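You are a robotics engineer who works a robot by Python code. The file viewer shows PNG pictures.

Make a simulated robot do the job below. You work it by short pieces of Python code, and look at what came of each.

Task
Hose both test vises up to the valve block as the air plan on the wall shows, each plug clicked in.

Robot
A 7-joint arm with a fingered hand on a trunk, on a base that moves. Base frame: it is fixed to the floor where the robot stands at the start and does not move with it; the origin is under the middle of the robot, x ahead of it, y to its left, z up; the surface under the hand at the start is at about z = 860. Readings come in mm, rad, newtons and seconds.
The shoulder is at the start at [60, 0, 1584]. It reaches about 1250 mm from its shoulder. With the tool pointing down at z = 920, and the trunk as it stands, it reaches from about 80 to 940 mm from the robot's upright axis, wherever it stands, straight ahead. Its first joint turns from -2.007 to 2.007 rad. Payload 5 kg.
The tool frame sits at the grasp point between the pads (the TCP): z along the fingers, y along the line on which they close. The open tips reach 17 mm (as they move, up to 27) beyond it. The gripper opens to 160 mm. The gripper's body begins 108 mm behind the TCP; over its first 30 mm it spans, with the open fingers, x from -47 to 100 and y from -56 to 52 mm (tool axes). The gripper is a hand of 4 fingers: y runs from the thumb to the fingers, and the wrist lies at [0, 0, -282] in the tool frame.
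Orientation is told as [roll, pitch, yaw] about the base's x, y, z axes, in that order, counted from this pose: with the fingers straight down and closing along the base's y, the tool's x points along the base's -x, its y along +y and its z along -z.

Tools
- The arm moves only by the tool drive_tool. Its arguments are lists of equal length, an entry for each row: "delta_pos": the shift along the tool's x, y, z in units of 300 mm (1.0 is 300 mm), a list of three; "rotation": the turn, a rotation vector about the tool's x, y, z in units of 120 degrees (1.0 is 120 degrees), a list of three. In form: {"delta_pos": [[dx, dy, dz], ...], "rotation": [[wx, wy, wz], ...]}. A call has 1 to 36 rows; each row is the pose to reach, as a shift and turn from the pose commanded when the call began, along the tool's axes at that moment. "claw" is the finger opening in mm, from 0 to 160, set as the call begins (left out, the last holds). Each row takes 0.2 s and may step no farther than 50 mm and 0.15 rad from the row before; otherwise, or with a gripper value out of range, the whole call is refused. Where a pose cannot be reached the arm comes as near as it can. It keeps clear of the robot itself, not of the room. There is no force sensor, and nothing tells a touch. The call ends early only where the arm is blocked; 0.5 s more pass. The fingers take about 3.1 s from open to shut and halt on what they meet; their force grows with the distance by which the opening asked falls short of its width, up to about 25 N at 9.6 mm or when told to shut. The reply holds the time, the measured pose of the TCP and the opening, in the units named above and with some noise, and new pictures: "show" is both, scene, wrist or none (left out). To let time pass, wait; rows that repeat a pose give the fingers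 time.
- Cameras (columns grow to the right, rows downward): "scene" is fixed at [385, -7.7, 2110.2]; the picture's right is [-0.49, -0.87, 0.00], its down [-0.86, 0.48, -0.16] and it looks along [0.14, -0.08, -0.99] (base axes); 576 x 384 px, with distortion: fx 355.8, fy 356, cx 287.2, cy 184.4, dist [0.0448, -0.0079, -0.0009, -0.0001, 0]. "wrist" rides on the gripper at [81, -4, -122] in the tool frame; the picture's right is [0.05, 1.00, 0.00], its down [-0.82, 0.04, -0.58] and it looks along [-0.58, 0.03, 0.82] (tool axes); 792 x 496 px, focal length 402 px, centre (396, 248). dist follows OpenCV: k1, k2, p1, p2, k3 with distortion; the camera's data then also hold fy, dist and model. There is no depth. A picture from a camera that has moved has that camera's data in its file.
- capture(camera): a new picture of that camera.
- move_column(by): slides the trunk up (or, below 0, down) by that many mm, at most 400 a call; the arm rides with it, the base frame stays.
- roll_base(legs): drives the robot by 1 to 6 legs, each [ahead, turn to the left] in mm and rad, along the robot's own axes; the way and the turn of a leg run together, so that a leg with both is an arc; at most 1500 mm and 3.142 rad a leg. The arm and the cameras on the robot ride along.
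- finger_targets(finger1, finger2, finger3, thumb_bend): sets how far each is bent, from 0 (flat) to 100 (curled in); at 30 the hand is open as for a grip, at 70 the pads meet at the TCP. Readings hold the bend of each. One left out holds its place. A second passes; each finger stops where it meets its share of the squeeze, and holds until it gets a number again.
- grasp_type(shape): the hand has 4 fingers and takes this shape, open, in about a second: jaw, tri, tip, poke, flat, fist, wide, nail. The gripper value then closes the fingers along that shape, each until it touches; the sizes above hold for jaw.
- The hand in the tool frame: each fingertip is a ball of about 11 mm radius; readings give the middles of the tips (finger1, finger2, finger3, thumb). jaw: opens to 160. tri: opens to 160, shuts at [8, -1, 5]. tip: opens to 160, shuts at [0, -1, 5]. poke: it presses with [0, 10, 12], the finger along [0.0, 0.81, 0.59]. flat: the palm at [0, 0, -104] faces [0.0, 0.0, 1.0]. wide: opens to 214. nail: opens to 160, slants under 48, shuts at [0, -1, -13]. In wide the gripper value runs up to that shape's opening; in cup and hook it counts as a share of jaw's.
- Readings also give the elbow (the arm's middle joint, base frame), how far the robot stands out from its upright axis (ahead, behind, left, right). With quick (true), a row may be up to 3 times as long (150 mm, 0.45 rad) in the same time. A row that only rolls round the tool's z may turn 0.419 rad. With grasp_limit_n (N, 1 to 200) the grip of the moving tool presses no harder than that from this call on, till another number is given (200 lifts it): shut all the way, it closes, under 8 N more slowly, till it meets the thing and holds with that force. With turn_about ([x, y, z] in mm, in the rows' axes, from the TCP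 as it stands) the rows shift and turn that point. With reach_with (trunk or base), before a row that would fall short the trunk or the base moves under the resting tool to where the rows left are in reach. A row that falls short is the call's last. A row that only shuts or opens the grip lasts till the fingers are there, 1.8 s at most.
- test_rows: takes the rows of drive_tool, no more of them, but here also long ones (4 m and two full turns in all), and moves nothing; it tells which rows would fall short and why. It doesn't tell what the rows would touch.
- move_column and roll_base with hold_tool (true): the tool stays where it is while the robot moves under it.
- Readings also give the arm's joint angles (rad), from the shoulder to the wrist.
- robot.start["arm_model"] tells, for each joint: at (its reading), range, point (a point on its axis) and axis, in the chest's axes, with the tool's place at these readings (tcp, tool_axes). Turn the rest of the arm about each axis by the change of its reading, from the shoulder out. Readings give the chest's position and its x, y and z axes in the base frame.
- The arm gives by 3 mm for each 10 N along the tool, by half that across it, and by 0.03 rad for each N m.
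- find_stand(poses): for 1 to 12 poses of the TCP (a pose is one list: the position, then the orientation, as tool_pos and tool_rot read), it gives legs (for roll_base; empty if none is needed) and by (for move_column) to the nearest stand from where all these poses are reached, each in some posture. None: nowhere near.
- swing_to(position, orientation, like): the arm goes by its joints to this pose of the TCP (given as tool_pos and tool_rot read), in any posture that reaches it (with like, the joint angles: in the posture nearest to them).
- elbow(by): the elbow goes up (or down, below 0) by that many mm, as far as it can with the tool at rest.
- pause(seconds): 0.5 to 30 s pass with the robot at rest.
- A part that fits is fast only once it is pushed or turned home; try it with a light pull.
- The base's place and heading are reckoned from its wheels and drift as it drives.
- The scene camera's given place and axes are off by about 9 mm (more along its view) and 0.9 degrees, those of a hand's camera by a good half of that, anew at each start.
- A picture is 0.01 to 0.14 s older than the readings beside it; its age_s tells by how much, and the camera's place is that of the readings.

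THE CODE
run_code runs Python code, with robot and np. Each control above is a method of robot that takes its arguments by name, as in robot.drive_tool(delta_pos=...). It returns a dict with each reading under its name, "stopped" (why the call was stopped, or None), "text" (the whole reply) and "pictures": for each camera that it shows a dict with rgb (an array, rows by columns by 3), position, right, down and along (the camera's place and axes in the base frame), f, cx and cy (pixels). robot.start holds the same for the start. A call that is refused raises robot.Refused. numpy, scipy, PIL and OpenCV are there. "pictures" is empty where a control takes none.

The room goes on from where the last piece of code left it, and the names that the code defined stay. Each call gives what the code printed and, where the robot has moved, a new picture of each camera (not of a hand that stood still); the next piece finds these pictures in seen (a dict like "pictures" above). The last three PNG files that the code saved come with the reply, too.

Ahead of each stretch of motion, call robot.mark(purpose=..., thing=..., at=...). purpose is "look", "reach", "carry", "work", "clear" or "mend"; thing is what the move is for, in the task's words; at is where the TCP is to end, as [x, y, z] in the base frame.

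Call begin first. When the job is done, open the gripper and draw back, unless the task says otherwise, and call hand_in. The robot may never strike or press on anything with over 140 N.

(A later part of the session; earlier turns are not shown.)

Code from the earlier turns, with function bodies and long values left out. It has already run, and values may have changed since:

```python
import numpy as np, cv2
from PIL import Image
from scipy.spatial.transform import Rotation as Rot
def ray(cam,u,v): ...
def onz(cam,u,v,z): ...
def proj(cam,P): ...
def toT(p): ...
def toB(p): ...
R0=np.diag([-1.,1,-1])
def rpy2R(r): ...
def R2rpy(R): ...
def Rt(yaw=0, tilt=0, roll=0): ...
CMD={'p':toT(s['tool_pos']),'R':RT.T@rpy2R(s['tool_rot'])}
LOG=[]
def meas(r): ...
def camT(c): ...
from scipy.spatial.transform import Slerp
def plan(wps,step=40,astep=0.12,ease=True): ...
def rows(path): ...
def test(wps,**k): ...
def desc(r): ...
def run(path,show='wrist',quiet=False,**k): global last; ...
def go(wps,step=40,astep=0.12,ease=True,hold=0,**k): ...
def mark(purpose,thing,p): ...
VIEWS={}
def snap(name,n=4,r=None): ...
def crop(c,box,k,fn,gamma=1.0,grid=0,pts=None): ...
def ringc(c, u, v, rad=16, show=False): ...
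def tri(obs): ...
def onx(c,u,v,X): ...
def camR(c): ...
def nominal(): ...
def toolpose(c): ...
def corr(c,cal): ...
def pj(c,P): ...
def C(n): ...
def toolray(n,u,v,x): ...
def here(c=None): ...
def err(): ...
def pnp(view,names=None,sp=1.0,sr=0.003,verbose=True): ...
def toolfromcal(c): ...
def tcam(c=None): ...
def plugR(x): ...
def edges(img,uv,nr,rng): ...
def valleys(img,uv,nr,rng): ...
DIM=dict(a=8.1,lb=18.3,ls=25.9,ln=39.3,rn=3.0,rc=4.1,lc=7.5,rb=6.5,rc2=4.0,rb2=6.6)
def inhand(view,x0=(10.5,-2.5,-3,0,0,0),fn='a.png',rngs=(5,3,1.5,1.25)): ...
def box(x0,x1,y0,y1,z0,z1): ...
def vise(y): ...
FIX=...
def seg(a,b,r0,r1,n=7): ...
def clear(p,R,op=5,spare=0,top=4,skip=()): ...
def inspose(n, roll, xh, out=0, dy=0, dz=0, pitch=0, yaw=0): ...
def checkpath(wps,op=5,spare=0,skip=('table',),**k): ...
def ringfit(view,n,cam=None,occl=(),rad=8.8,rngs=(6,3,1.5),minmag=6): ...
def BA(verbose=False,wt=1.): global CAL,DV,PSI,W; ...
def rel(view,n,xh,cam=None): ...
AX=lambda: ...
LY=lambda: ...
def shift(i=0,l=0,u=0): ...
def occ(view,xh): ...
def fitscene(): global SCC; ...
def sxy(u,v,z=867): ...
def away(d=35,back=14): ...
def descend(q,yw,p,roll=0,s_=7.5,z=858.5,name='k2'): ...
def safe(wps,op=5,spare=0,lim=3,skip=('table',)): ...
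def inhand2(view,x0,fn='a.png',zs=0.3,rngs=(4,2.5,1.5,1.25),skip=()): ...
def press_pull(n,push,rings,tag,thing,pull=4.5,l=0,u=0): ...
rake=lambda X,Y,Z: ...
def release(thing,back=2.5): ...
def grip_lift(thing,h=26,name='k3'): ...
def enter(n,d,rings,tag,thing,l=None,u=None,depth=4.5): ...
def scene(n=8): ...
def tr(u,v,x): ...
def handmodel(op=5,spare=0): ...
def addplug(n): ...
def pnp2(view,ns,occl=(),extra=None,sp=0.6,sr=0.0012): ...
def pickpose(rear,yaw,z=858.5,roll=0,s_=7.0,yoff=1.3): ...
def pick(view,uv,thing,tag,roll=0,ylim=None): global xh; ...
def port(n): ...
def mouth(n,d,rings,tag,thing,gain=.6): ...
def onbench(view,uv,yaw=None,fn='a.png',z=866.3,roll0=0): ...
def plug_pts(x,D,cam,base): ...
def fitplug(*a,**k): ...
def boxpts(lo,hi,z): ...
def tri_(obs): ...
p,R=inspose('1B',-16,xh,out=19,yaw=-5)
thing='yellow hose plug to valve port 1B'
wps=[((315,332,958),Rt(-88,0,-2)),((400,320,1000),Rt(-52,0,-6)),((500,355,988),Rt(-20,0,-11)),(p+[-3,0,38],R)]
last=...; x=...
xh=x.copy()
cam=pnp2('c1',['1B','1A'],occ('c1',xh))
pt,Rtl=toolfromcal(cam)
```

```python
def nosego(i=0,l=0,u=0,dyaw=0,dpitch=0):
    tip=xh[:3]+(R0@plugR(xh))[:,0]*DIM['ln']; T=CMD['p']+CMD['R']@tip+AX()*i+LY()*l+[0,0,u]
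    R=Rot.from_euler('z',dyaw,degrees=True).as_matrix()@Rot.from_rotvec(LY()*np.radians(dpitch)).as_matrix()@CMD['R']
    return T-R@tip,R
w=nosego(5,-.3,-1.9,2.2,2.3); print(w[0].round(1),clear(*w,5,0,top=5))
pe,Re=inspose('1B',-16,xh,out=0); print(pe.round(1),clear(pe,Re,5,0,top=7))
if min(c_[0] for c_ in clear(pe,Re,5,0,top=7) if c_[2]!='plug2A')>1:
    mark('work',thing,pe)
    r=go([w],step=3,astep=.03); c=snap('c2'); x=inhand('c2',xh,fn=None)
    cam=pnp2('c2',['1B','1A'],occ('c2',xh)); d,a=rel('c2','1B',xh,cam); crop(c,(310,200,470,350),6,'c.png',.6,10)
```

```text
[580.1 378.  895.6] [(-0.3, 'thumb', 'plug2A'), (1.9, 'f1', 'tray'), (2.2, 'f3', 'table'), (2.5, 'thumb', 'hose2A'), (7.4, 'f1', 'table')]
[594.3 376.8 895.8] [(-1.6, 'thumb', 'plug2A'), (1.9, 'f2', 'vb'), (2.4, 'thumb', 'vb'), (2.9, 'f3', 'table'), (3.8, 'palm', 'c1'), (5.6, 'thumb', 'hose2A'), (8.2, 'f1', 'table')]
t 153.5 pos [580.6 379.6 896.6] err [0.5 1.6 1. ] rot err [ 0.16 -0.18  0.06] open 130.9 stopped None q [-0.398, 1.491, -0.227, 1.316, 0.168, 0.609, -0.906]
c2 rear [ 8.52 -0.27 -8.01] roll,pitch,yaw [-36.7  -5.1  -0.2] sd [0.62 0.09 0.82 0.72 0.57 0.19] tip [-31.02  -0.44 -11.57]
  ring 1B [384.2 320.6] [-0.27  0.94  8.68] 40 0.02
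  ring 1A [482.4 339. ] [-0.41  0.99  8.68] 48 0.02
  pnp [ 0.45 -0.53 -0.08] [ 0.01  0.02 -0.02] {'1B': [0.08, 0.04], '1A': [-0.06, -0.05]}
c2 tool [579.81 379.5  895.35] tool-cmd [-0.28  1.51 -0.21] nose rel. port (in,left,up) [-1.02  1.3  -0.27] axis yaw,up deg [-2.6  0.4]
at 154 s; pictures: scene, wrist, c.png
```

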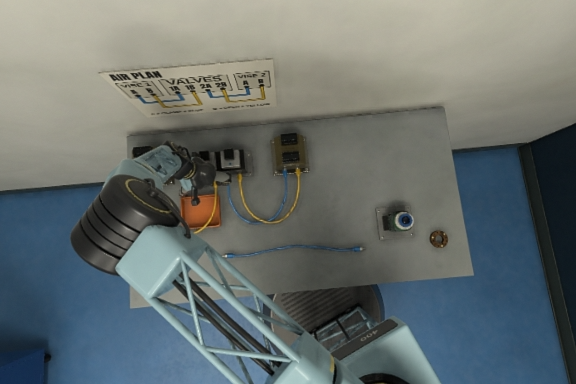

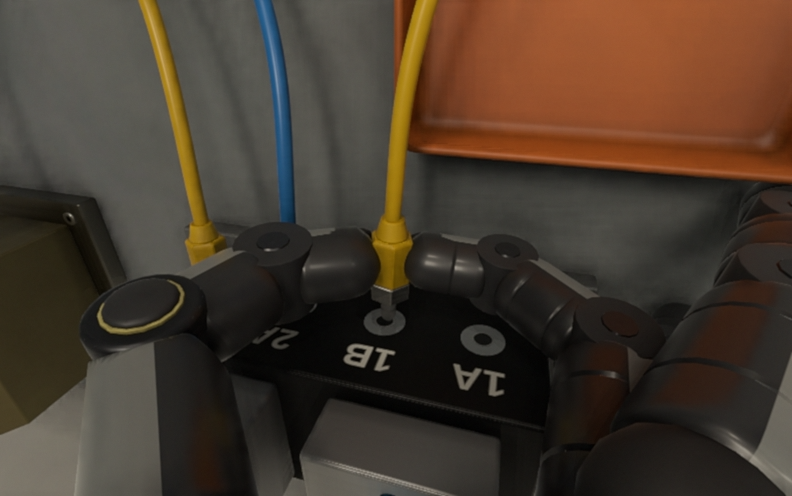

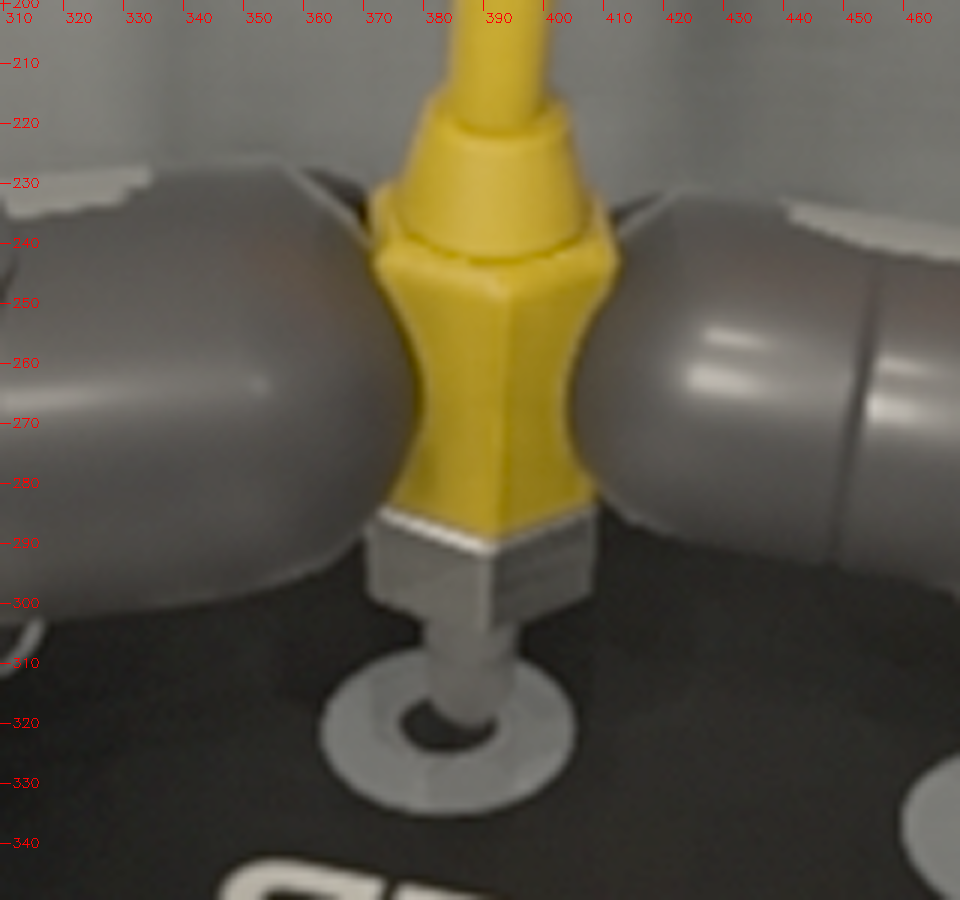

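```python
w1=nosego(0,-.95,0.1,0.3); w2=nosego(2.5,-.95,.1,.8); w3=nosego(5.5,-.95,.1,1.4)
mark('work',thing,pe)
r=run([w1,w2,w3]); c=snap('c3'); x=inhand('c3',xh,fn=None)
cam=pnp2('c3',['1B','1A'],occ('c3',xh)); d,a=rel('c3','1B',xh,cam); crop(c,(310,200,470,350),6,'c.png',.6,10)
pt,_=toolfromcal(cam); over=float((CMD['p']-pt)@AX()); print(over)
```

```text
t 154.7 pos [585.4 377.2 895.2] err [-0.2  0.9 -0.5] rot err [ 0.17  0.17 -0.2 ] open 130.9 stopped None q [-0.387, 1.492, -0.223, 1.307, 0.155, 0.614, -0.927]
c3 rear [ 9.16 -0.26 -8.73] roll,pitch,yaw [-37.1  -4.7  -0.3] sd [0.74 0.08 0.99 0.72 0.81 0.21] tip [-30.4   -0.46 -11.98]
  ring 1B [388.7 311.7] [-0.28  0.66  8.65] 37 0.02
  ring 1A [488.5 331.5] [-0.5   0.73  8.67] 48 0.02
  pnp [ 0.41 -0.42 -0.48] [ 0.01  0.01 -0.02] {'1B': [0.03, 0.05], '1A': [-0.01, -0.06]}
c3 tool [584.75 377.01 895.8 ] tool-cmd [-0.88  0.72  0.14] nose rel. port (in,left,up) [ 3.95 -0.51 -0.08] axis yaw,up deg [-1.3 -0.1]
0.8696861371564099
at 155 s; pictures: scene, wrist, c.png
```

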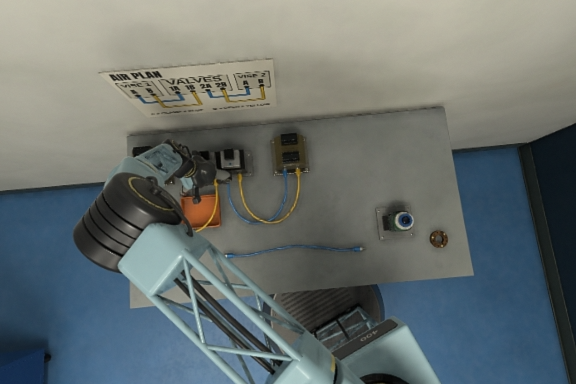

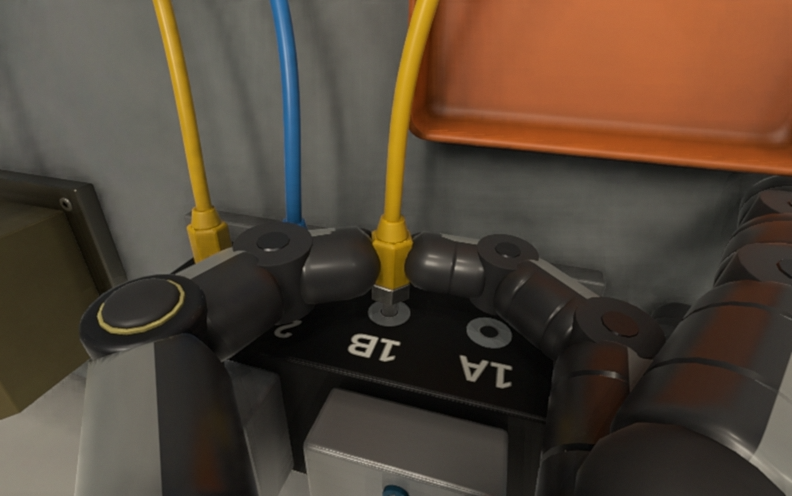

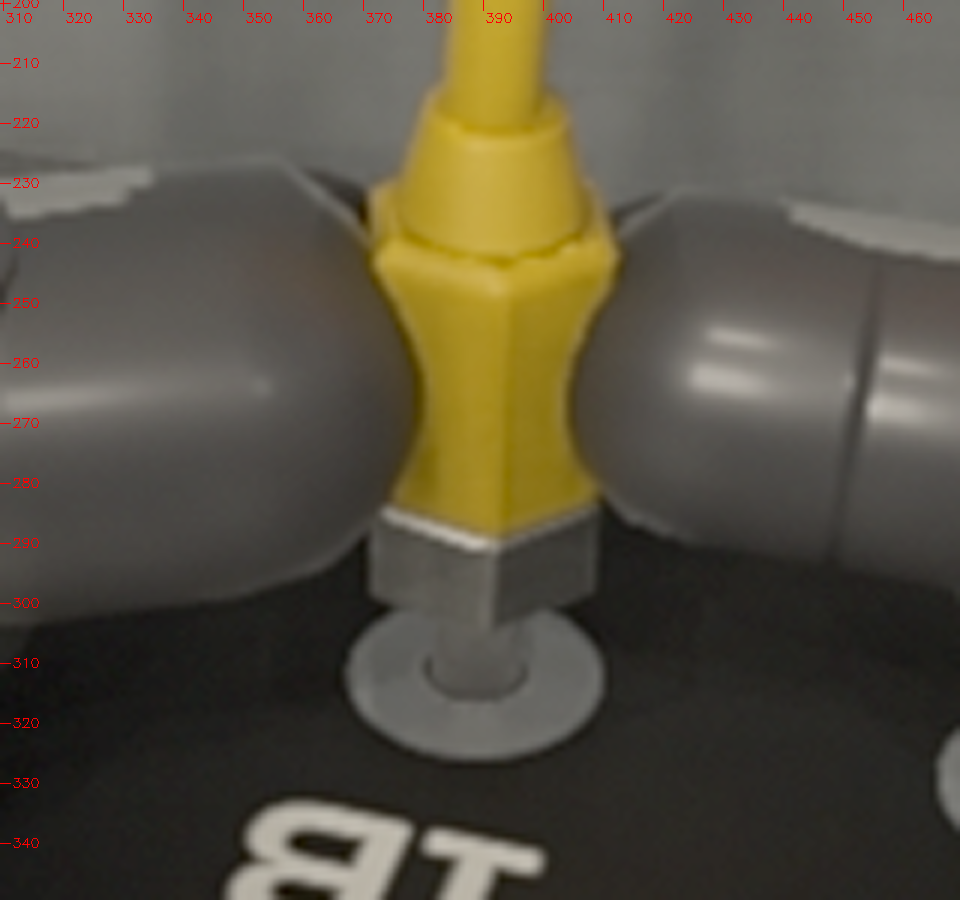

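```python
def press_pull(n,push,rings,tag,thing,pull=4.5,l=0,u=0,dyaw=0,dpitch=0):
    w=nosego(push,l,u,dyaw,dpitch); mark('work',thing+', press home',w[0])
    r=go([w],step=3.2); c=snap(tag+'a')
    cam=pnp2(tag+'a',rings,occ(tag+'a',xh)); d,a=rel(tag+'a',n,xh,cam); A=crop(c,(320,205,460,325),6,'b.png',.6,10)
    p,_=toolfromcal(cam); over=float((CMD['p']-p)@AX()); print('overtravel',round(over,1))
    if d[0]<11 or over<4: print('NOT HOME'); return False
    mark('work',thing+', light pull',shift(-over-pull))
    r=go([(shift(-over-pull),CMD['R'])],step=4.5); c=snap(tag+'b')
    cam=pnp2(tag+'b',rings,occ(tag+'b',xh)); d,a=rel(tag+'b',n,xh,cam); B=crop(c,(320,205,460,325),6,'b.png',.6,10); print(r['fingertips'])
    Image.fromarray(np.hstack([A,B])).save('b.png'); return True
ok=press_pull('1B',13.5-d[0]-over+6.5,['1A'],'c4',thing,l=.3,dyaw=.9)
```

```text
t 156.1 pos [593.7 376.8 895.1] err [-7.1  0.6 -0.6] rot err [ 0.11  0.   -0.23] open 130.9 stopped None q [-0.38, 1.503, -0.227, 1.278, 0.145, 0.632, -0.937]
  ring 1A [491.2 313. ] [-0.72 -0.52  8.73] 23 0.02
  pnp [ 0.57  0.38 -0.18] [-0.01  0.02  0.  ] {'1A': [0.07, 0.05]}
c4a tool [594.39 376.96 895.98] tool-cmd [-6.45  0.76  0.32] nose rel. port (in,left,up) [13.55 -0.1   0.16] axis yaw,up deg [-0.4  0. ]
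overtravel 6.4
t 157.2 pos [594.  376.1 895.8] err [ 4.1 -0.   0.1] rot err [-0.  0.  0.] open 130.5 stopped None q [-0.382, 1.496, -0.225, 1.292, 0.143, 0.621, -0.935]
  ring 1A [491.7 314.4] [-0.82  0.71  8.69] 25 0.02
  pnp [ 0.76 -0.25 -0.11] [ 0.01  0.02 -0.01] {'1A': [0.08, -0.03]}
c4b tool [593.65 376.65 896.11] tool-cmd [3.76 0.53 0.45] nose rel. port (in,left,up) [12.79 -0.37  0.36] axis yaw,up deg [-0.3  0.1]
[[30.3, 126.5, -15.7], [-0.5, 13.5, -11.5], [-29.5, 121.2, -11.1], [0.1, -16.9, -14.0]]
at 157 s; pictures: scene, wrist, b.png
```

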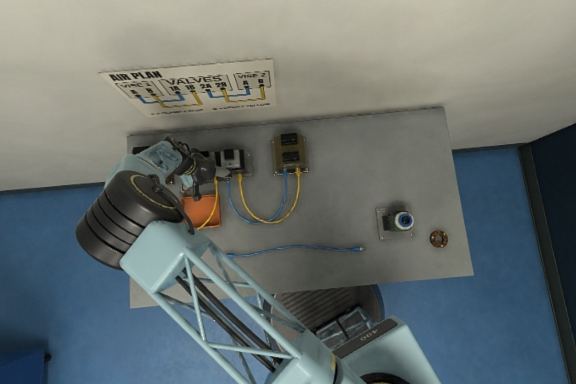

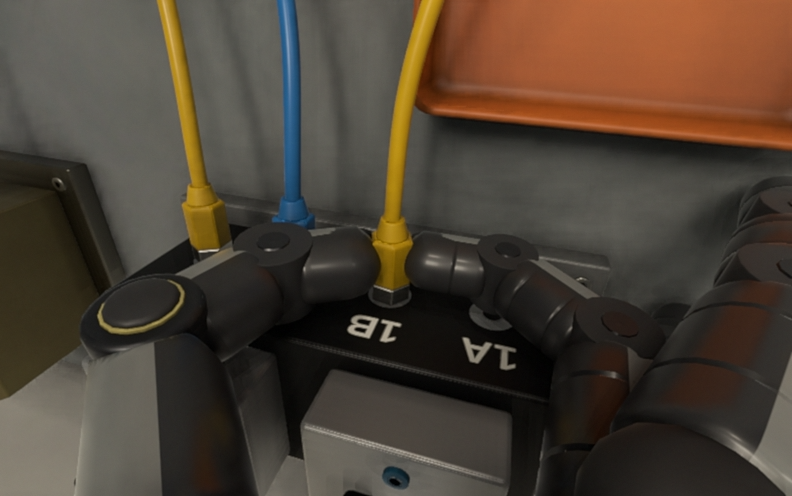

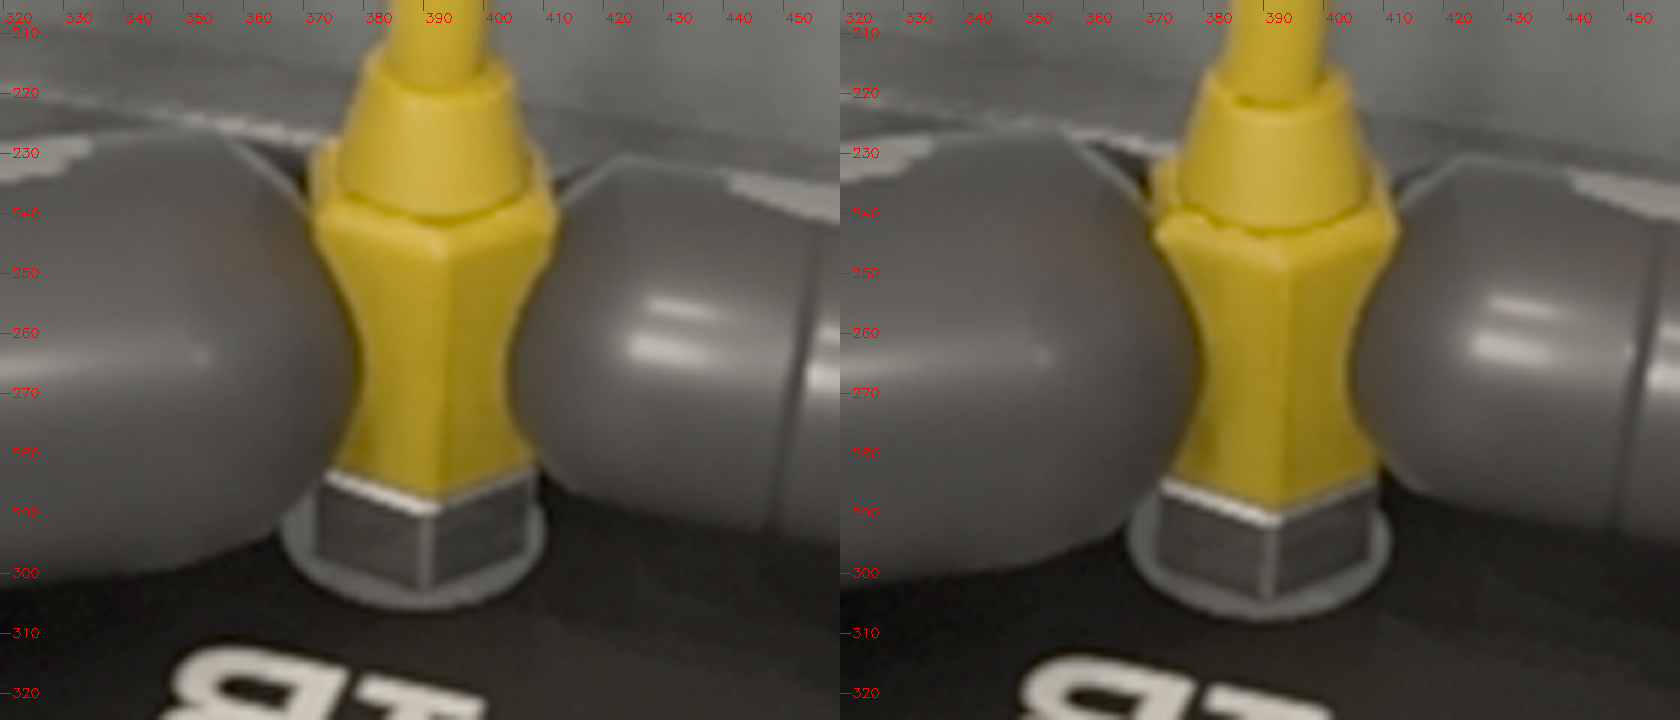

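```python
for r_ in LOG[-62:]:
    ft=np.array(r_['fingertips']); print(round(r_['time'],1) if 'time' in r_ else '',r_['shape'],r_['bend'],ft[:,1:].round(0).tolist())
```

```text
fingers [1.0, 74.0, 2.0, 59.0] [[126.0, -16.0], [12.0, -11.0], [124.0, -15.0], [-16.0, -13.0]]
 fingers [1.0, 74.0, 2.0, 59.0] [[126.0, -16.0], [11.0, -12.0], [124.0, -15.0], [-16.0, -13.0]]
 fingers [1.0, 74.0, 2.0, 59.0] [[126.0, -16.0], [11.0, -12.0], [124.0, -15.0], [-16.0, -13.0]]
 fingers [1.0, 74.0, 2.0, 59.0] [[126.0, -16.0], [11.0, -12.0], [124.0, -15.0], [-16.0, -13.0]]
 fingers [1.0, 74.0, 0.0, 59.0] [[126.0, -16.0], [11.0, -12.0], [127.0, -16.0], [-16.0, -13.0]]
 fingers [0.0, 74.0, 0.0, 59.0] [[126.0, -16.0], [11.0, -12.0], [127.0, -17.0], [-16.0, -13.0]]
 nail [1.0, 71.0, 0.0, 54.0] [[126.0, -16.0], [18.0, -11.0], [126.0, -16.0], [-24.0, -13.0]]
 nail [2.0, 68.0, 1.0, 53.0] [[125.0, -14.0], [24.0, -11.0], [125.0, -14.0], [-27.0, -14.0]]
 nail [2.0, 68.0, 1.0, 53.0] [[125.0, -14.0], [24.0, -11.0], [125.0, -14.0], [-27.0, -14.0]]
 nail [2.0, 72.0, 1.0, 57.0] [[125.0, -14.0], [18.0, -12.0], [125.0, -14.0], [-22.0, -14.0]]
 nail [22.0, 74.0, 21.0, 58.0] [[101.0, 2.0], [12.0, -12.0], [101.0, 2.0], [-18.0, -14.0]]
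 nail [26.0, 74.0, 27.0, 58.0] [[96.0, 5.0], [11.0, -11.0], [95.0, 6.0], [-18.0, -14.0]]
 nail [26.0, 74.0, 27.0, 59.0] [[96.0, 5.0], [11.0, -11.0], [95.0, 6.0], [-18.0, -14.0]]
 nail [26.0, 74.0, 27.0, 59.0] [[96.0, 5.0], [11.0, -11.0], [95.0, 6.0], [-16.0, -14.0]]
 nail [26.0, 74.0, 27.0, 59.0] [[96.0, 5.0], [11.0, -11.0], [95.0, 6.0], [-16.0, -14.0]]
 nail [26.0, 74.0, 27.0, 59.0] [[96.0, 5.0], [11.0, -11.0], [95.0, 6.0], [-17.0, -13.0]]
 nail [19.0, 71.0, 18.0, 54.0] [[104.0, -0.0], [18.0, -12.0], [105.0, 0.0], [-24.0, -13.0]]
 nail [1.0, 68.0, 1.0, 53.0] [[125.0, -15.0], [24.0, -12.0], [124.0, -15.0], [-27.0, -14.0]]
 nail [1.0, 68.0, 1.0, 53.0] [[125.0, -15.0], [24.0, -12.0], [124.0, -15.0], [-27.0, -14.0]]
 nail [1.0, 68.0, 1.0, 53.0] [[125.0, -15.0], [24.0, -12.0], [124.0, -15.0], [-27.0, -14.0]]
 nail [1.0, 68.0, 1.0, 53.0] [[125.0, -15.0], [24.0, -12.0], [124.0, -15.0], [-27.0, -14.0]]
 nail [1.0, 68.0, 1.0, 53.0] [[125.0, -15.0], [24.0, -12.0], [124.0, -15.0], [-27.0, -14.0]]
 nail [7.0, 74.0, 7.0, 57.0] [[119.0, -10.0], [13.0, -13.0], [119.0, -10.0], [-19.0, -13.0]]
 nail [17.0, 74.0, 25.0, 58.0] [[106.0, 1.0], [12.0, -11.0], [96.0, 4.0], [-18.0, -14.0]]
 nail [26.0, 74.0, 27.0, 59.0] [[95.0, 5.0], [11.0, -12.0], [95.0, 4.0], [-16.0, -13.0]]
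 fingers [1.0, 74.0, 2.0, 59.0] [[126.0, -16.0], [11.0, -12.0], [124.0, -15.0], [-16.0, -13.0]]
 fingers [1.0, 74.0, 2.0, 59.0] [[126.0, -16.0], [11.0, -12.0], [124.0, -15.0], [-16.0, -13.0]]
 fingers [1.0, 74.0, 2.0, 59.0] [[126.0, -16.0], [11.0, -12.0], [124.0, -15.0], [-16.0, -13.0]]
 fingers [1.0, 74.0, 2.0, 59.0] [[126.0, -16.0], [11.0, -12.0], [124.0, -15.0], [-16.0, -13.0]]
 nail [0.0, 71.0, 2.0, 54.0] [[126.0, -16.0], [19.0, -11.0], [124.0, -15.0], [-24.0, -14.0]]
 nail [1.0, 68.0, 2.0, 53.0] [[124.0, -14.0], [25.0, -13.0], [124.0, -15.0], [-27.0, -14.0]]
 nail [1.0, 68.0, 2.0, 53.0] [[124.0, -14.0], [25.0, -13.0], [124.0, -15.0], [-26.0, -14.0]]
 nail [9.0, 74.0, 10.0, 57.0] [[116.0, -7.0], [12.0, -14.0], [116.0, -8.0], [-19.0, -14.0]]
 nail [25.0, 74.0, 26.0, 59.0] [[98.0, 4.0], [12.0, -10.0], [96.0, 4.0], [-17.0, -15.0]]
 nail [24.0, 73.0, 25.0, 87.0] [[98.0, 3.0], [12.0, -10.0], [98.0, 3.0], [-16.0, -14.0]]
 fingers [0.0, 74.0, 0.0, 87.0] [[127.0, -16.0], [12.0, -10.0], [126.0, -16.0], [-16.0, -14.0]]
 fingers [0.0, 74.0, 0.0, 87.0] [[127.0, -16.0], [12.0, -10.0], [126.0, -16.0], [-16.0, -14.0]]
 fingers [0.0, 73.0, 0.0, 87.0] [[127.0, -16.0], [12.0, -10.0], [126.0, -16.0], [-16.0, -14.0]]
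 fingers [0.0, 73.0, 0.0, 87.0] [[127.0, -16.0], [12.0, -10.0], [126.0, -16.0], [-16.0, -14.0]]
 fingers [0.0, 73.0, 0.0, 87.0] [[127.0, -16.0], [12.0, -10.0], [126.0, -16.0], [-16.0, -14.0]]
 nail [1.0, 71.0, 0.0, 55.0] [[123.0, -14.0], [20.0, -11.0], [126.0, -16.0], [-22.0, -14.0]]
 nail [1.0, 68.0, 0.0, 53.0] [[125.0, -15.0], [25.0, -12.0], [125.0, -15.0], [-27.0, -14.0]]
 nail [1.0, 68.0, 0.0, 53.0] [[125.0, -15.0], [25.0, -12.0], [125.0, -15.0], [-27.0, -14.0]]
 nail [11.0, 74.0, 11.0, 58.0] [[114.0, -5.0], [13.0, -12.0], [114.0, -7.0], [-19.0, -14.0]]
 nail [25.0, 74.0, 25.0, 59.0] [[97.0, 4.0], [12.0, -11.0], [97.0, 4.0], [-17.0, -14.0]]
 nail [24.0, 74.0, 25.0, 59.0] [[98.0, 3.0], [12.0, -11.0], [97.0, 3.0], [-17.0, -13.0]]
 fingers [3.0, 74.0, 5.0, 59.0] [[120.0, -12.0], [12.0, -11.0], [123.0, -13.0], [-17.0, -13.0]]
 fingers [3.0, 74.0, 5.0, 59.0] [[120.0, -12.0], [12.0, -11.0], [123.0, -13.0], [-17.0, -13.0]]
 fingers [3.0, 74.0, 5.0, 59.0] [[120.0, -12.0], [12.0, -11.0], [123.0, -13.0], [-17.0, -13.0]]
 fingers [3.0, 74.0, 5.0, 59.0] [[120.0, -12.0], [12.0, -11.0], [123.0, -13.0], [-17.0, -13.0]]
 fingers [3.0, 74.0, 5.0, 59.0] [[120.0, -12.0], [12.0, -11.0], [123.0, -13.0], [-17.0, -13.0]]
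 nail [3.0, 71.0, 4.0, 55.0] [[122.0, -12.0], [20.0, -13.0], [123.0, -13.0], [-24.0, -12.0]]
 nail [2.0, 68.0, 1.0, 53.0] [[126.0, -15.0], [24.0, -10.0], [125.0, -15.0], [-28.0, -14.0]]
 nail [2.0, 68.0, 1.0, 53.0] [[126.0, -15.0], [24.0, -12.0], [125.0, -15.0], [-28.0, -14.0]]
 nail [12.0, 73.0, 10.0, 58.0] [[113.0, -6.0], [14.0, -12.0], [114.0, -6.0], [-18.0, -15.0]]
 nail [27.0, 73.0, 15.0, 58.0] [[95.0, 4.0], [14.0, -12.0], [107.0, -1.0], [-18.0, -14.0]]
 nail [26.0, 73.0, 19.0, 58.0] [[95.0, 4.0], [13.0, -12.0], [101.0, 2.0], [-17.0, -14.0]]
 fingers [1.0, 73.0, 4.0, 58.0] [[126.0, -16.0], [13.0, -12.0], [121.0, -11.0], [-17.0, -14.0]]
 fingers [1.0, 73.0, 4.0, 58.0] [[126.0, -16.0], [13.0, -12.0], [121.0, -11.0], [-17.0, -14.0]]
 fingers [1.0, 73.0, 4.0, 87.0] [[126.0, -16.0], [13.0, -12.0], [121.0, -11.0], [-17.0, -14.0]]
 fingers [1.0, 73.0, 4.0, 58.0] [[126.0, -16.0], [13.0, -12.0], [121.0, -11.0], [-17.0, -14.0]]
 fingers [1.0, 73.0, 4.0, 87.0] [[126.0, -16.0], [14.0, -12.0], [121.0, -11.0], [-17.0, -14.0]]
at 157 s; pictures: none, as the robot has not moved
```

```python
sc=scene(); crop(sc,(205,240,265,270),20,'a.png',.8,5)
rear=sxy(232.3,254.8); nose=sxy(221,255.7); print(rear,nose)
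hd=np.degrees(np.arctan2(*(nose-rear)[[1,0]])); print(hd)
print(robot.start['arm_model'] if False else [ (j['range']) for j in robot.start['arm_model']['joints']] if isinstance(robot.start['arm_model'],dict) and 'joints' in robot.start['arm_model'] else robot.start['arm_model'])
```

```text
[334.11941232 343.99694921 867.        ] [334.45439504 382.76298368 867.        ]
89.5049114915077
{'at': [1.1479, 0.94161, 0.35744, 1.64637, -0.49044, 0.64333, -2.09701], 'range': [[-1.95477, 1.95477], [-0.31416, 2.70526], [-2.56563, 2.56563], [0.03491, 2.56563], [-2.86234, 2.86234], [-2.00713, 2.00713], [-3.00197, 3.00197]], 'point': [[59.9, 0.3, -99.9], [59.9, 0.3, 0.1], [109.6, -110.1, 88.2], [249.1, -383.2, 261.2], [341.7, -460.8, 166.2], [504.2, -555.6, -84.3], [504.3, -555.6, -154.3]], 'axis': [[0.0001, -0.0002, -1.0], [0.9119, 0.4105, 0.0], [0.3318, -0.7372, 0.5886], [0.7697, 0.5723, 0.2828], [0.5188, -0.3026, -0.7996], [0.5037, 0.8639, -0.0001], [0.0007, -0.0005, -1.0]], 'slides': [False, False, False, False, False, False, False], 'tcp': [504.4, -555.7, -366.1], 'tool_axes': [[-1.0, 0.0018, -0.0007], [0.0018, 1.0, -0.0005], [0.0007, -0.0005, -1.0]]}
at 157 s; pictures: a.png
```

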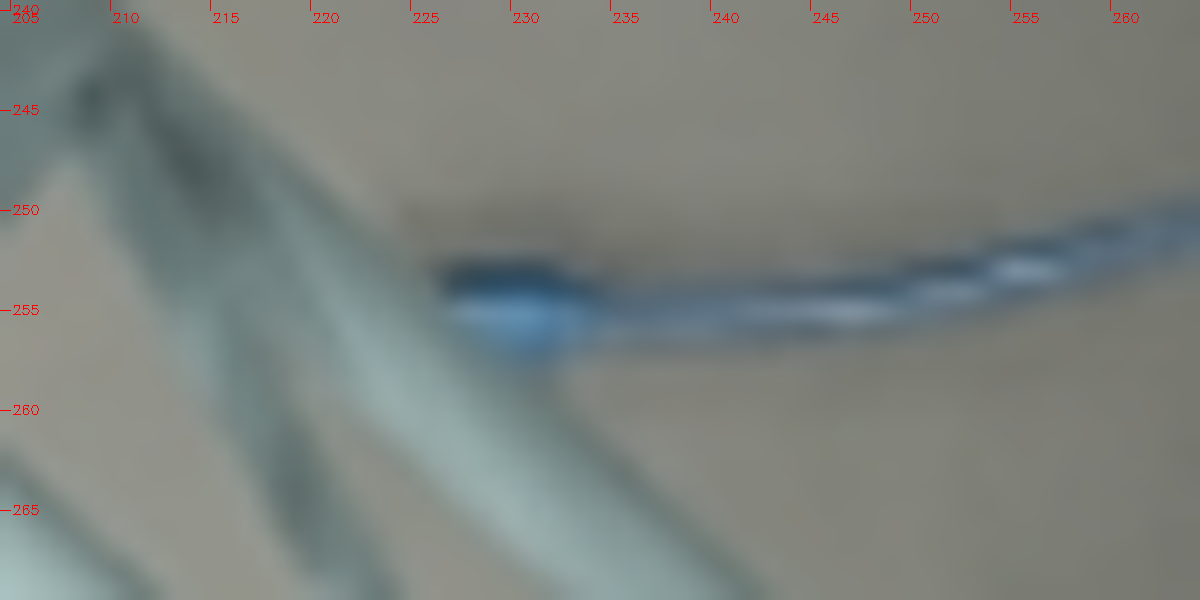

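```python
q,yw,_=onbench('y1b_chk',(534,126),yaw=90,fn='a.png')
addplug('1B')
hp,hR=pickpose(q,yw,z=884)
a0=(CMD['p']+AX()*2.5-CMD['R'][:,2]*34-AX()*8,CMD['R'])
wps=[a0,((545,385,975),Rt(10,0,-10)),((440,370,975),Rt(48,0,-3)),(hp+[14,2,42],Rt(yw-8,0,0)),(hp,hR)]
print(hp,yw); print(safe(wps,op=24,lim=-9)); print(test(wps))
print(clear(*a0,24,0))
for t in (.1,.3,.5,.7): print(clear(CMD['p']+AX()*3.7+(a0[0]-CMD['p'])*t,CMD['R'],20,0,top=3))
```

```text
plug rear [331.7 340.7 866.6] roll,pitch [-2.4  2.9] yaw 85.4 tool [261.2 337.7 915.9] tool-cmd [-328.7  -38.5   20.3] in tool [32.7 62.4 49.5]
[331.00670698 347.81016305 884.        ] 85.3772391290206
clearance [(4.4, ('thumb', 'plug2A')), (5.9, ('thumb', 'plug1B')), (6.2, ('f2', 'plug1B')), (6.5, ('f1', 'tray'))] every row is in reach
True
every row is in reach
fingertips at the last pose, as now bent (base frame): [[320.0, 217.0, 901.0], [432.0, 190.0, 897.0], [353.0, 267.0, 897.0], [459.0, 175.0, 900.0]]
[(11.6, 'f2', 'vb'), (13.7, 'thumb', 'vb'), (14.5, 'f1', 'tray'), (20.4, 'f2', 'plug1B')]
[(-1.3, 'thumb', 'plug2A'), (1.8, 'f2', 'plug1B'), (2.5, 'thumb', 'plug1B')]
[(3.7, 'f2', 'plug1B'), (4.9, 'f2', 'vb'), (5.0, 'thumb', 'plug1B')]
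[(5.5, 'f2', 'vb'), (6.4, 'f2', 'plug1B'), (6.5, 'thumb', 'vb')]
[(6.4, 'f2', 'vb'), (7.5, 'thumb', 'vb'), (11.0, 'f2', 'plug1B')]
at 157 s; pictures: scene, wrist, a.png
```

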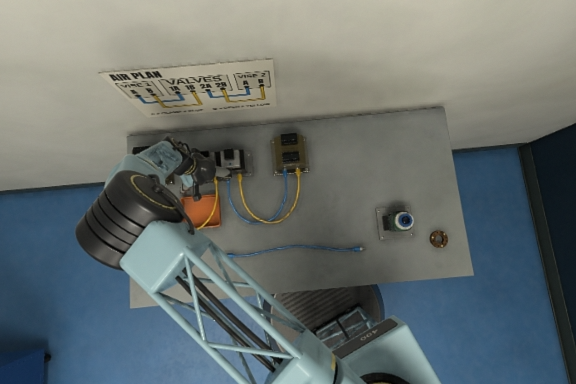

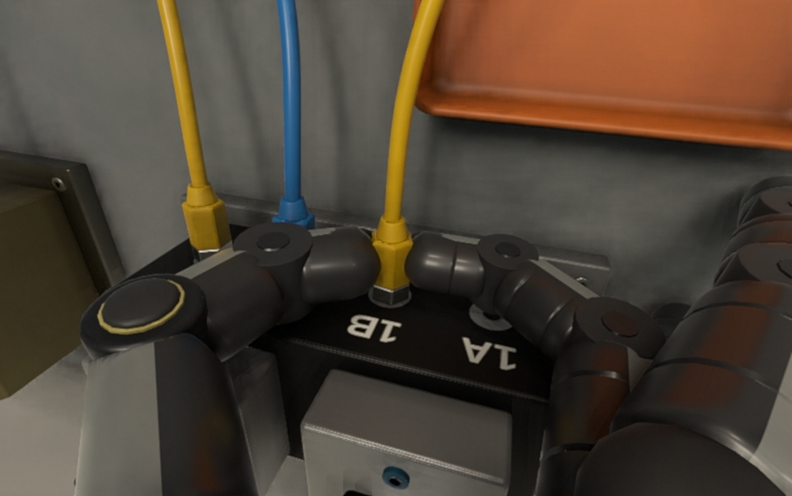

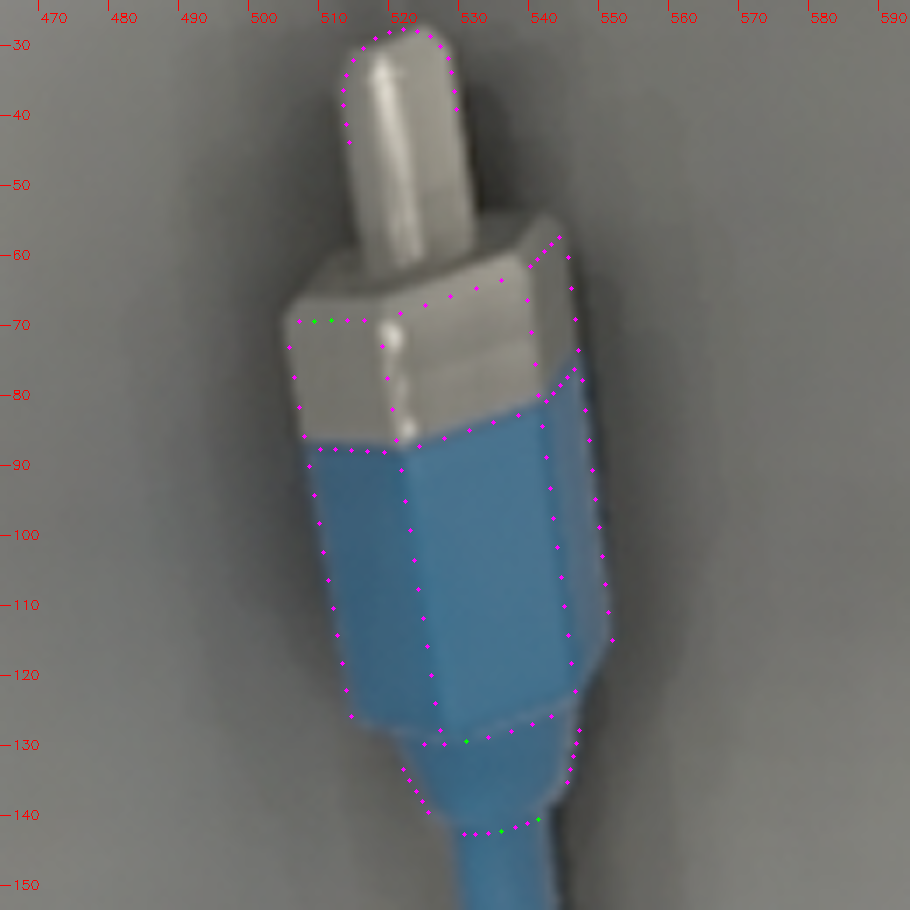

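```python
release('yellow hose plug in valve port 1B')
a0=(CMD['p']-CMD['R'][:,2]*34-AX()*7,CMD['R'])
wps=[a0]+wps[1:]
thing='blue hose plug for vise 1 port A'
mark('reach',thing,hp)
r=go(wps,step=32,astep=.11,claw=28,grasp_limit_n=200); c=snap('d1')
crop(c,(300,130,480,330),5,'a.png',.7,10)
crop(scene(),(110,120,380,310),5,'b.png',.8,20)
```

```text
t 158.3 pos [593.1 376.5 895.2] err [ 0.8  0.4 -0.5] rot err [-0.    0.12  0.12] open 19.5 stopped None q [-0.382, 1.497, -0.225, 1.288, 0.143, 0.625, -0.935]
nail [[30.1, 127.0, -15.9], [0.5, 19.9, -11.9], [-30.0, 121.1, -10.5], [0.7, -22.9, -14.8]] [0.0, 71.0, 4.0, 54.0]
t 162.2 pos [331.3 349.  882.2] err [ 0.3  1.2 -1.8] rot err [-0.12 -0.05 -0.08] open 25.4 stopped None q [-0.576, 1.403, -0.113, 1.998, -0.41, -0.281, -1.689]
at 162 s; pictures: scene, wrist, a.png, b.png
```

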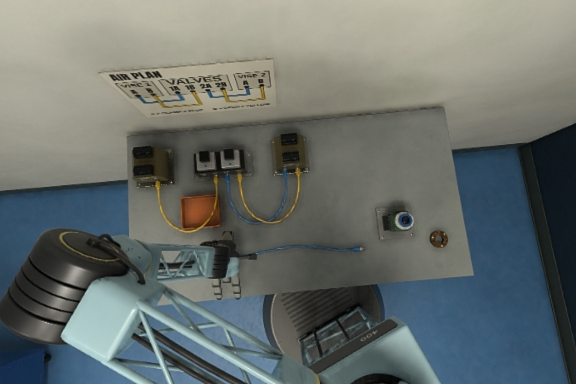

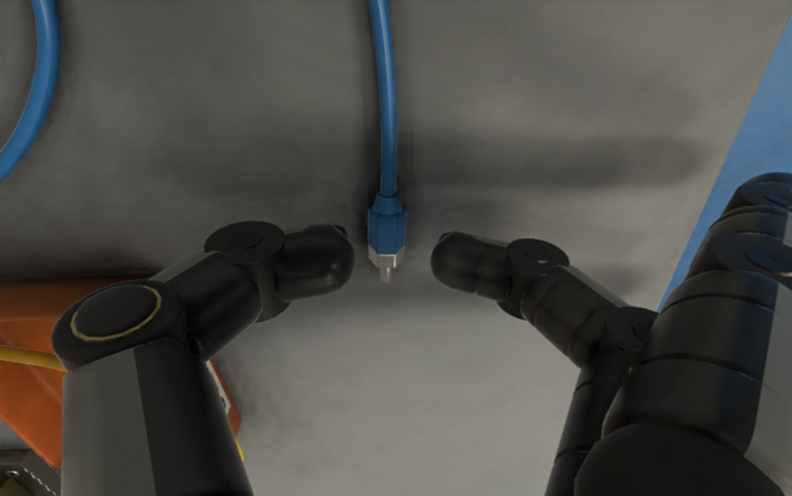

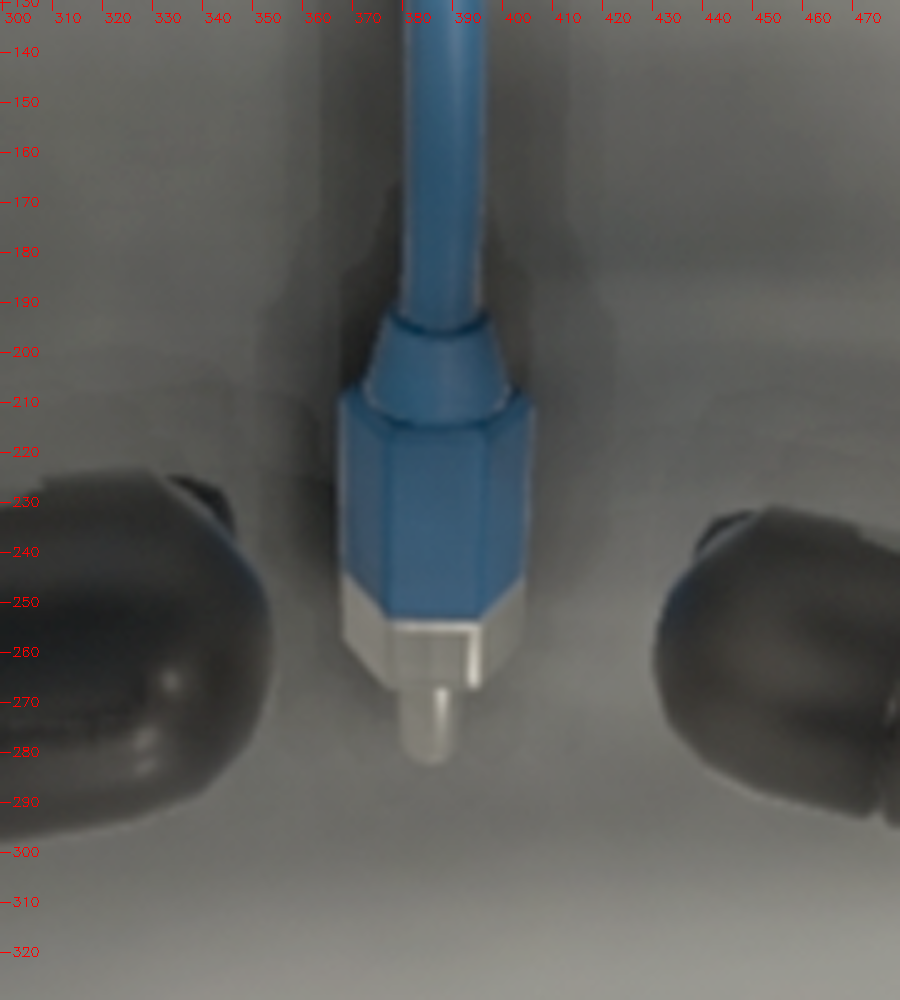

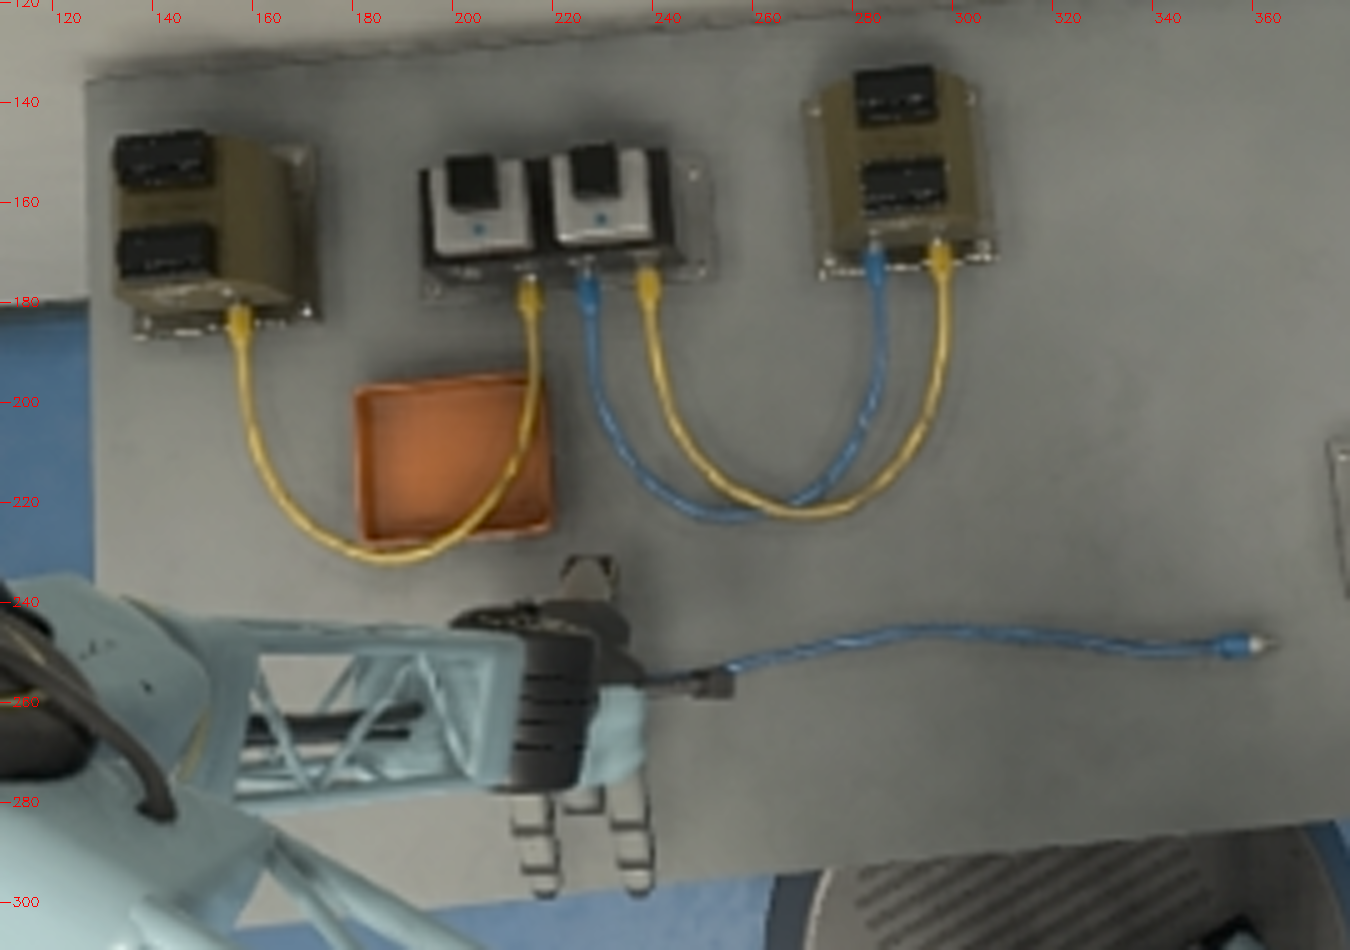

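```python
pick('d1',(387,208),thing,'d2')
```

```text
plug rear [331.4 342.7 867.2] roll,pitch [0.  0.8] yaw 86.1 tool [329.7 349.2 882.8] tool-cmd [-1.3  1.4 -1.2] in tool [ 6.3 -2.2 15.7]
clear [(38.6, 'thumb', 'tray'), (91.6, 'palm', 'tray'), (119.8, 'thumb', 'hose2A'), (121.3, 'f2', 'tray')]
t 163.4 pos [332.9 349.4 859.5] err [1.  0.5 1. ] rot err [-0.13 -0.16 -0.28] open 25.8 stopped None q [-0.574, 1.454, -0.115, 1.95, -0.415, -0.283, -1.688]
d2d rear [ 6.21  0.42 -8.35] roll,pitch,yaw [1.6 0.3 0.6] sd [0.38 0.05 0.49 0.55 0.35 0.14] tip [-33.49   0.8   -8.12]
t 164.5 pos [333.1 349.  859.7] err [1.1 0.2 1.2] rot err [-0.13 -0.16 -0.28] open 12.2 stopped None q [-0.574, 1.452, -0.115, 1.951, -0.415, -0.283, -1.688]
[[30.1, 123.1, -13.5], [0.1, 16.8, -12.3], [-30.3, 123.7, -15.0], [0.0, -19.8, -13.9]] [2.0, 72.0, 2.0, 57.0]
t 166.0 pos [332.1 349.8 885.4] err [0.1 0.9 0.9] rot err [-0.13 -0.16 -0.28] open 6.1 stopped None q [-0.576, 1.398, -0.117, 1.998, -0.424, -0.278, -1.682]
[[29.9, 104.2, -0.5], [-0.5, 13.7, -12.2], [-29.8, 97.9, 3.3], [-0.4, -17.4, -13.9]] [19.0, 73.0, 25.0, 59.0]
d2l rear [ 3.39 -0.98 -1.83] roll,pitch,yaw [-2.5 -0.9  0. ] tip [-36.3   -0.95  -2.44]
at 166 s; pictures: scene, wrist, a.png
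```

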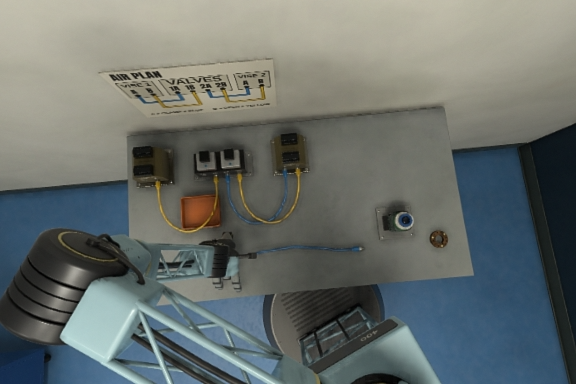

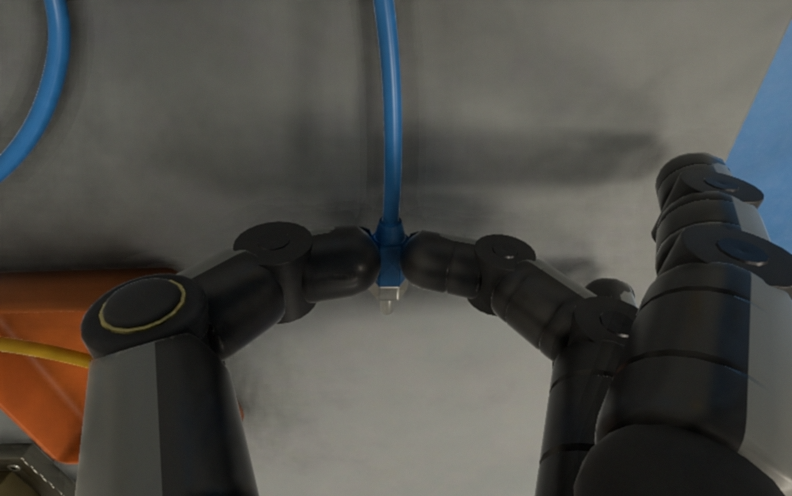

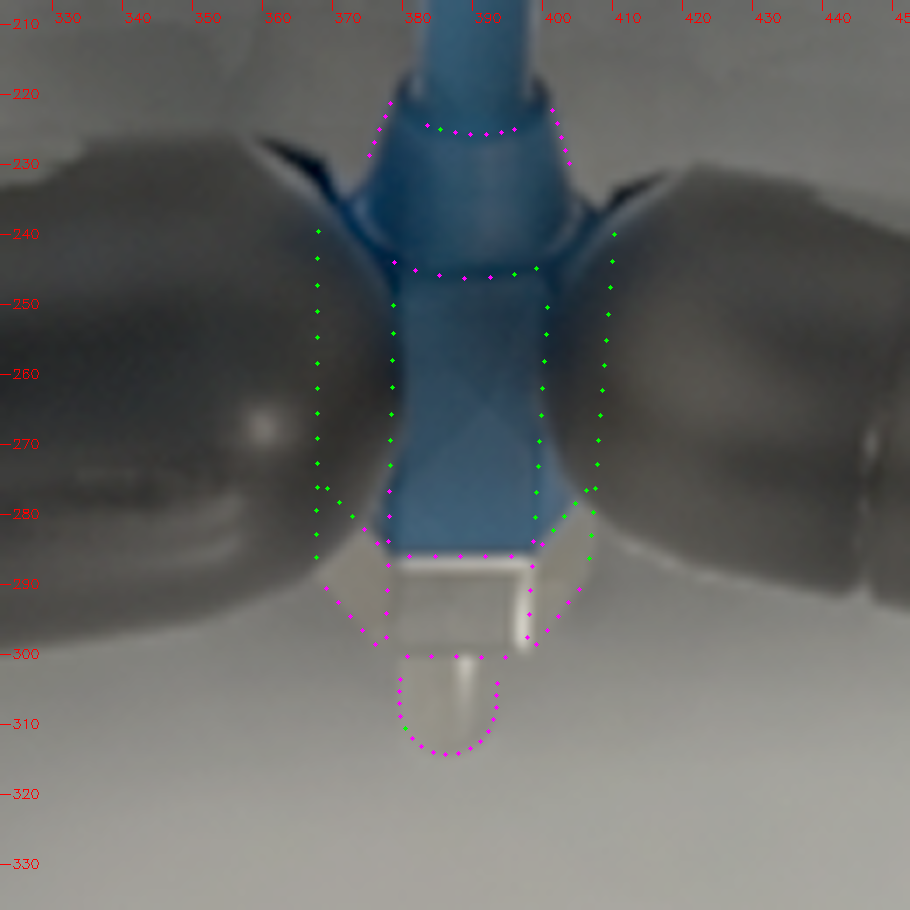

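```python
x=inhand('d2l',(5,-1,-4,-2,-1,0),fn=None)
for roll in (-4,-6,-8,-10,-12):
    for xx in (xh,x):
        p,R=inspose('V1A',roll,xx,out=0); print(roll,p.round(1),clear(p,R,5,1,top=3))
p,R=inspose('V1A',-8,x,out=21)
wps=[((325,420,915),Rt(86,0,0)),((335,560,935),Rt(72,0,0)),((410,640,945),Rt(35,0,-3)),((510,632,925),Rt(5,0,-7)),(p,R)]
print(safe(wps,spare=1))
```

```text
d2l rear [ 2.12 -0.98 -0.13] roll,pitch,yaw [-3.1 -1.8  0. ] sd [0.72 0.09 0.96 0.9  0.57 0.21] tip [-37.56  -0.94  -1.4 ]
-4 [588.4 623.  902.2] [(0.2, 'thumb', 'plugV1B'), (4.5, 'thumb', 'hoseV1B'), (7.3, 'thumb', 'V1jaw')]
-4 [587.1 623.1 903.9] [(1.8, 'thumb', 'plugV1B'), (5.8, 'thumb', 'hoseV1B'), (7.6, 'thumb', 'V1jaw')]
-6 [588.4 623.  902.2] [(1.5, 'thumb', 'plugV1B'), (5.8, 'thumb', 'hoseV1B'), (7.4, 'thumb', 'V1jaw')]
-6 [587.1 623.1 903.8] [(3.0, 'thumb', 'plugV1B'), (7.0, 'thumb', 'hoseV1B'), (7.8, 'thumb', 'V1jaw')]
-8 [588.4 622.9 902.1] [(2.7, 'thumb', 'plugV1B'), (7.0, 'thumb', 'hoseV1B'), (7.3, 'thumb', 'V1jaw')]
-8 [587.1 623.1 903.8] [(4.3, 'thumb', 'plugV1B'), (7.4, 'thumb', 'V1jaw'), (8.2, 'thumb', 'hoseV1B')]
-10 [588.4 622.8 902.1] [(4.0, 'thumb', 'plugV1B'), (7.1, 'thumb', 'V1jaw'), (8.1, 'thumb', 'V1b3')]
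-10 [587.1 623.1 903.8] [(5.6, 'thumb', 'plugV1B'), (7.2, 'thumb', 'V1jaw'), (8.7, 'thumb', 'V1b3')]
-12 [588.4 622.7 902.1] [(5.2, 'thumb', 'plugV1B'), (7.1, 'thumb', 'V1jaw'), (8.2, 'thumb', 'V1b3')]
-12 [587.1 623.1 903.7] [(6.8, 'thumb', 'plugV1B'), (7.2, 'thumb', 'V1jaw'), (8.7, 'thumb', 'V1b3')]
clearance [(7.7, ('thumb', 'hoseV1B')), (10.6, ('thumb', 'plugV1B')), (24.7, ('palm', 'V1jaw2')), (27.5, ('palm', 'V1jaw'))] every row is in reach
True
at 166 s; pictures: scene, wrist
```

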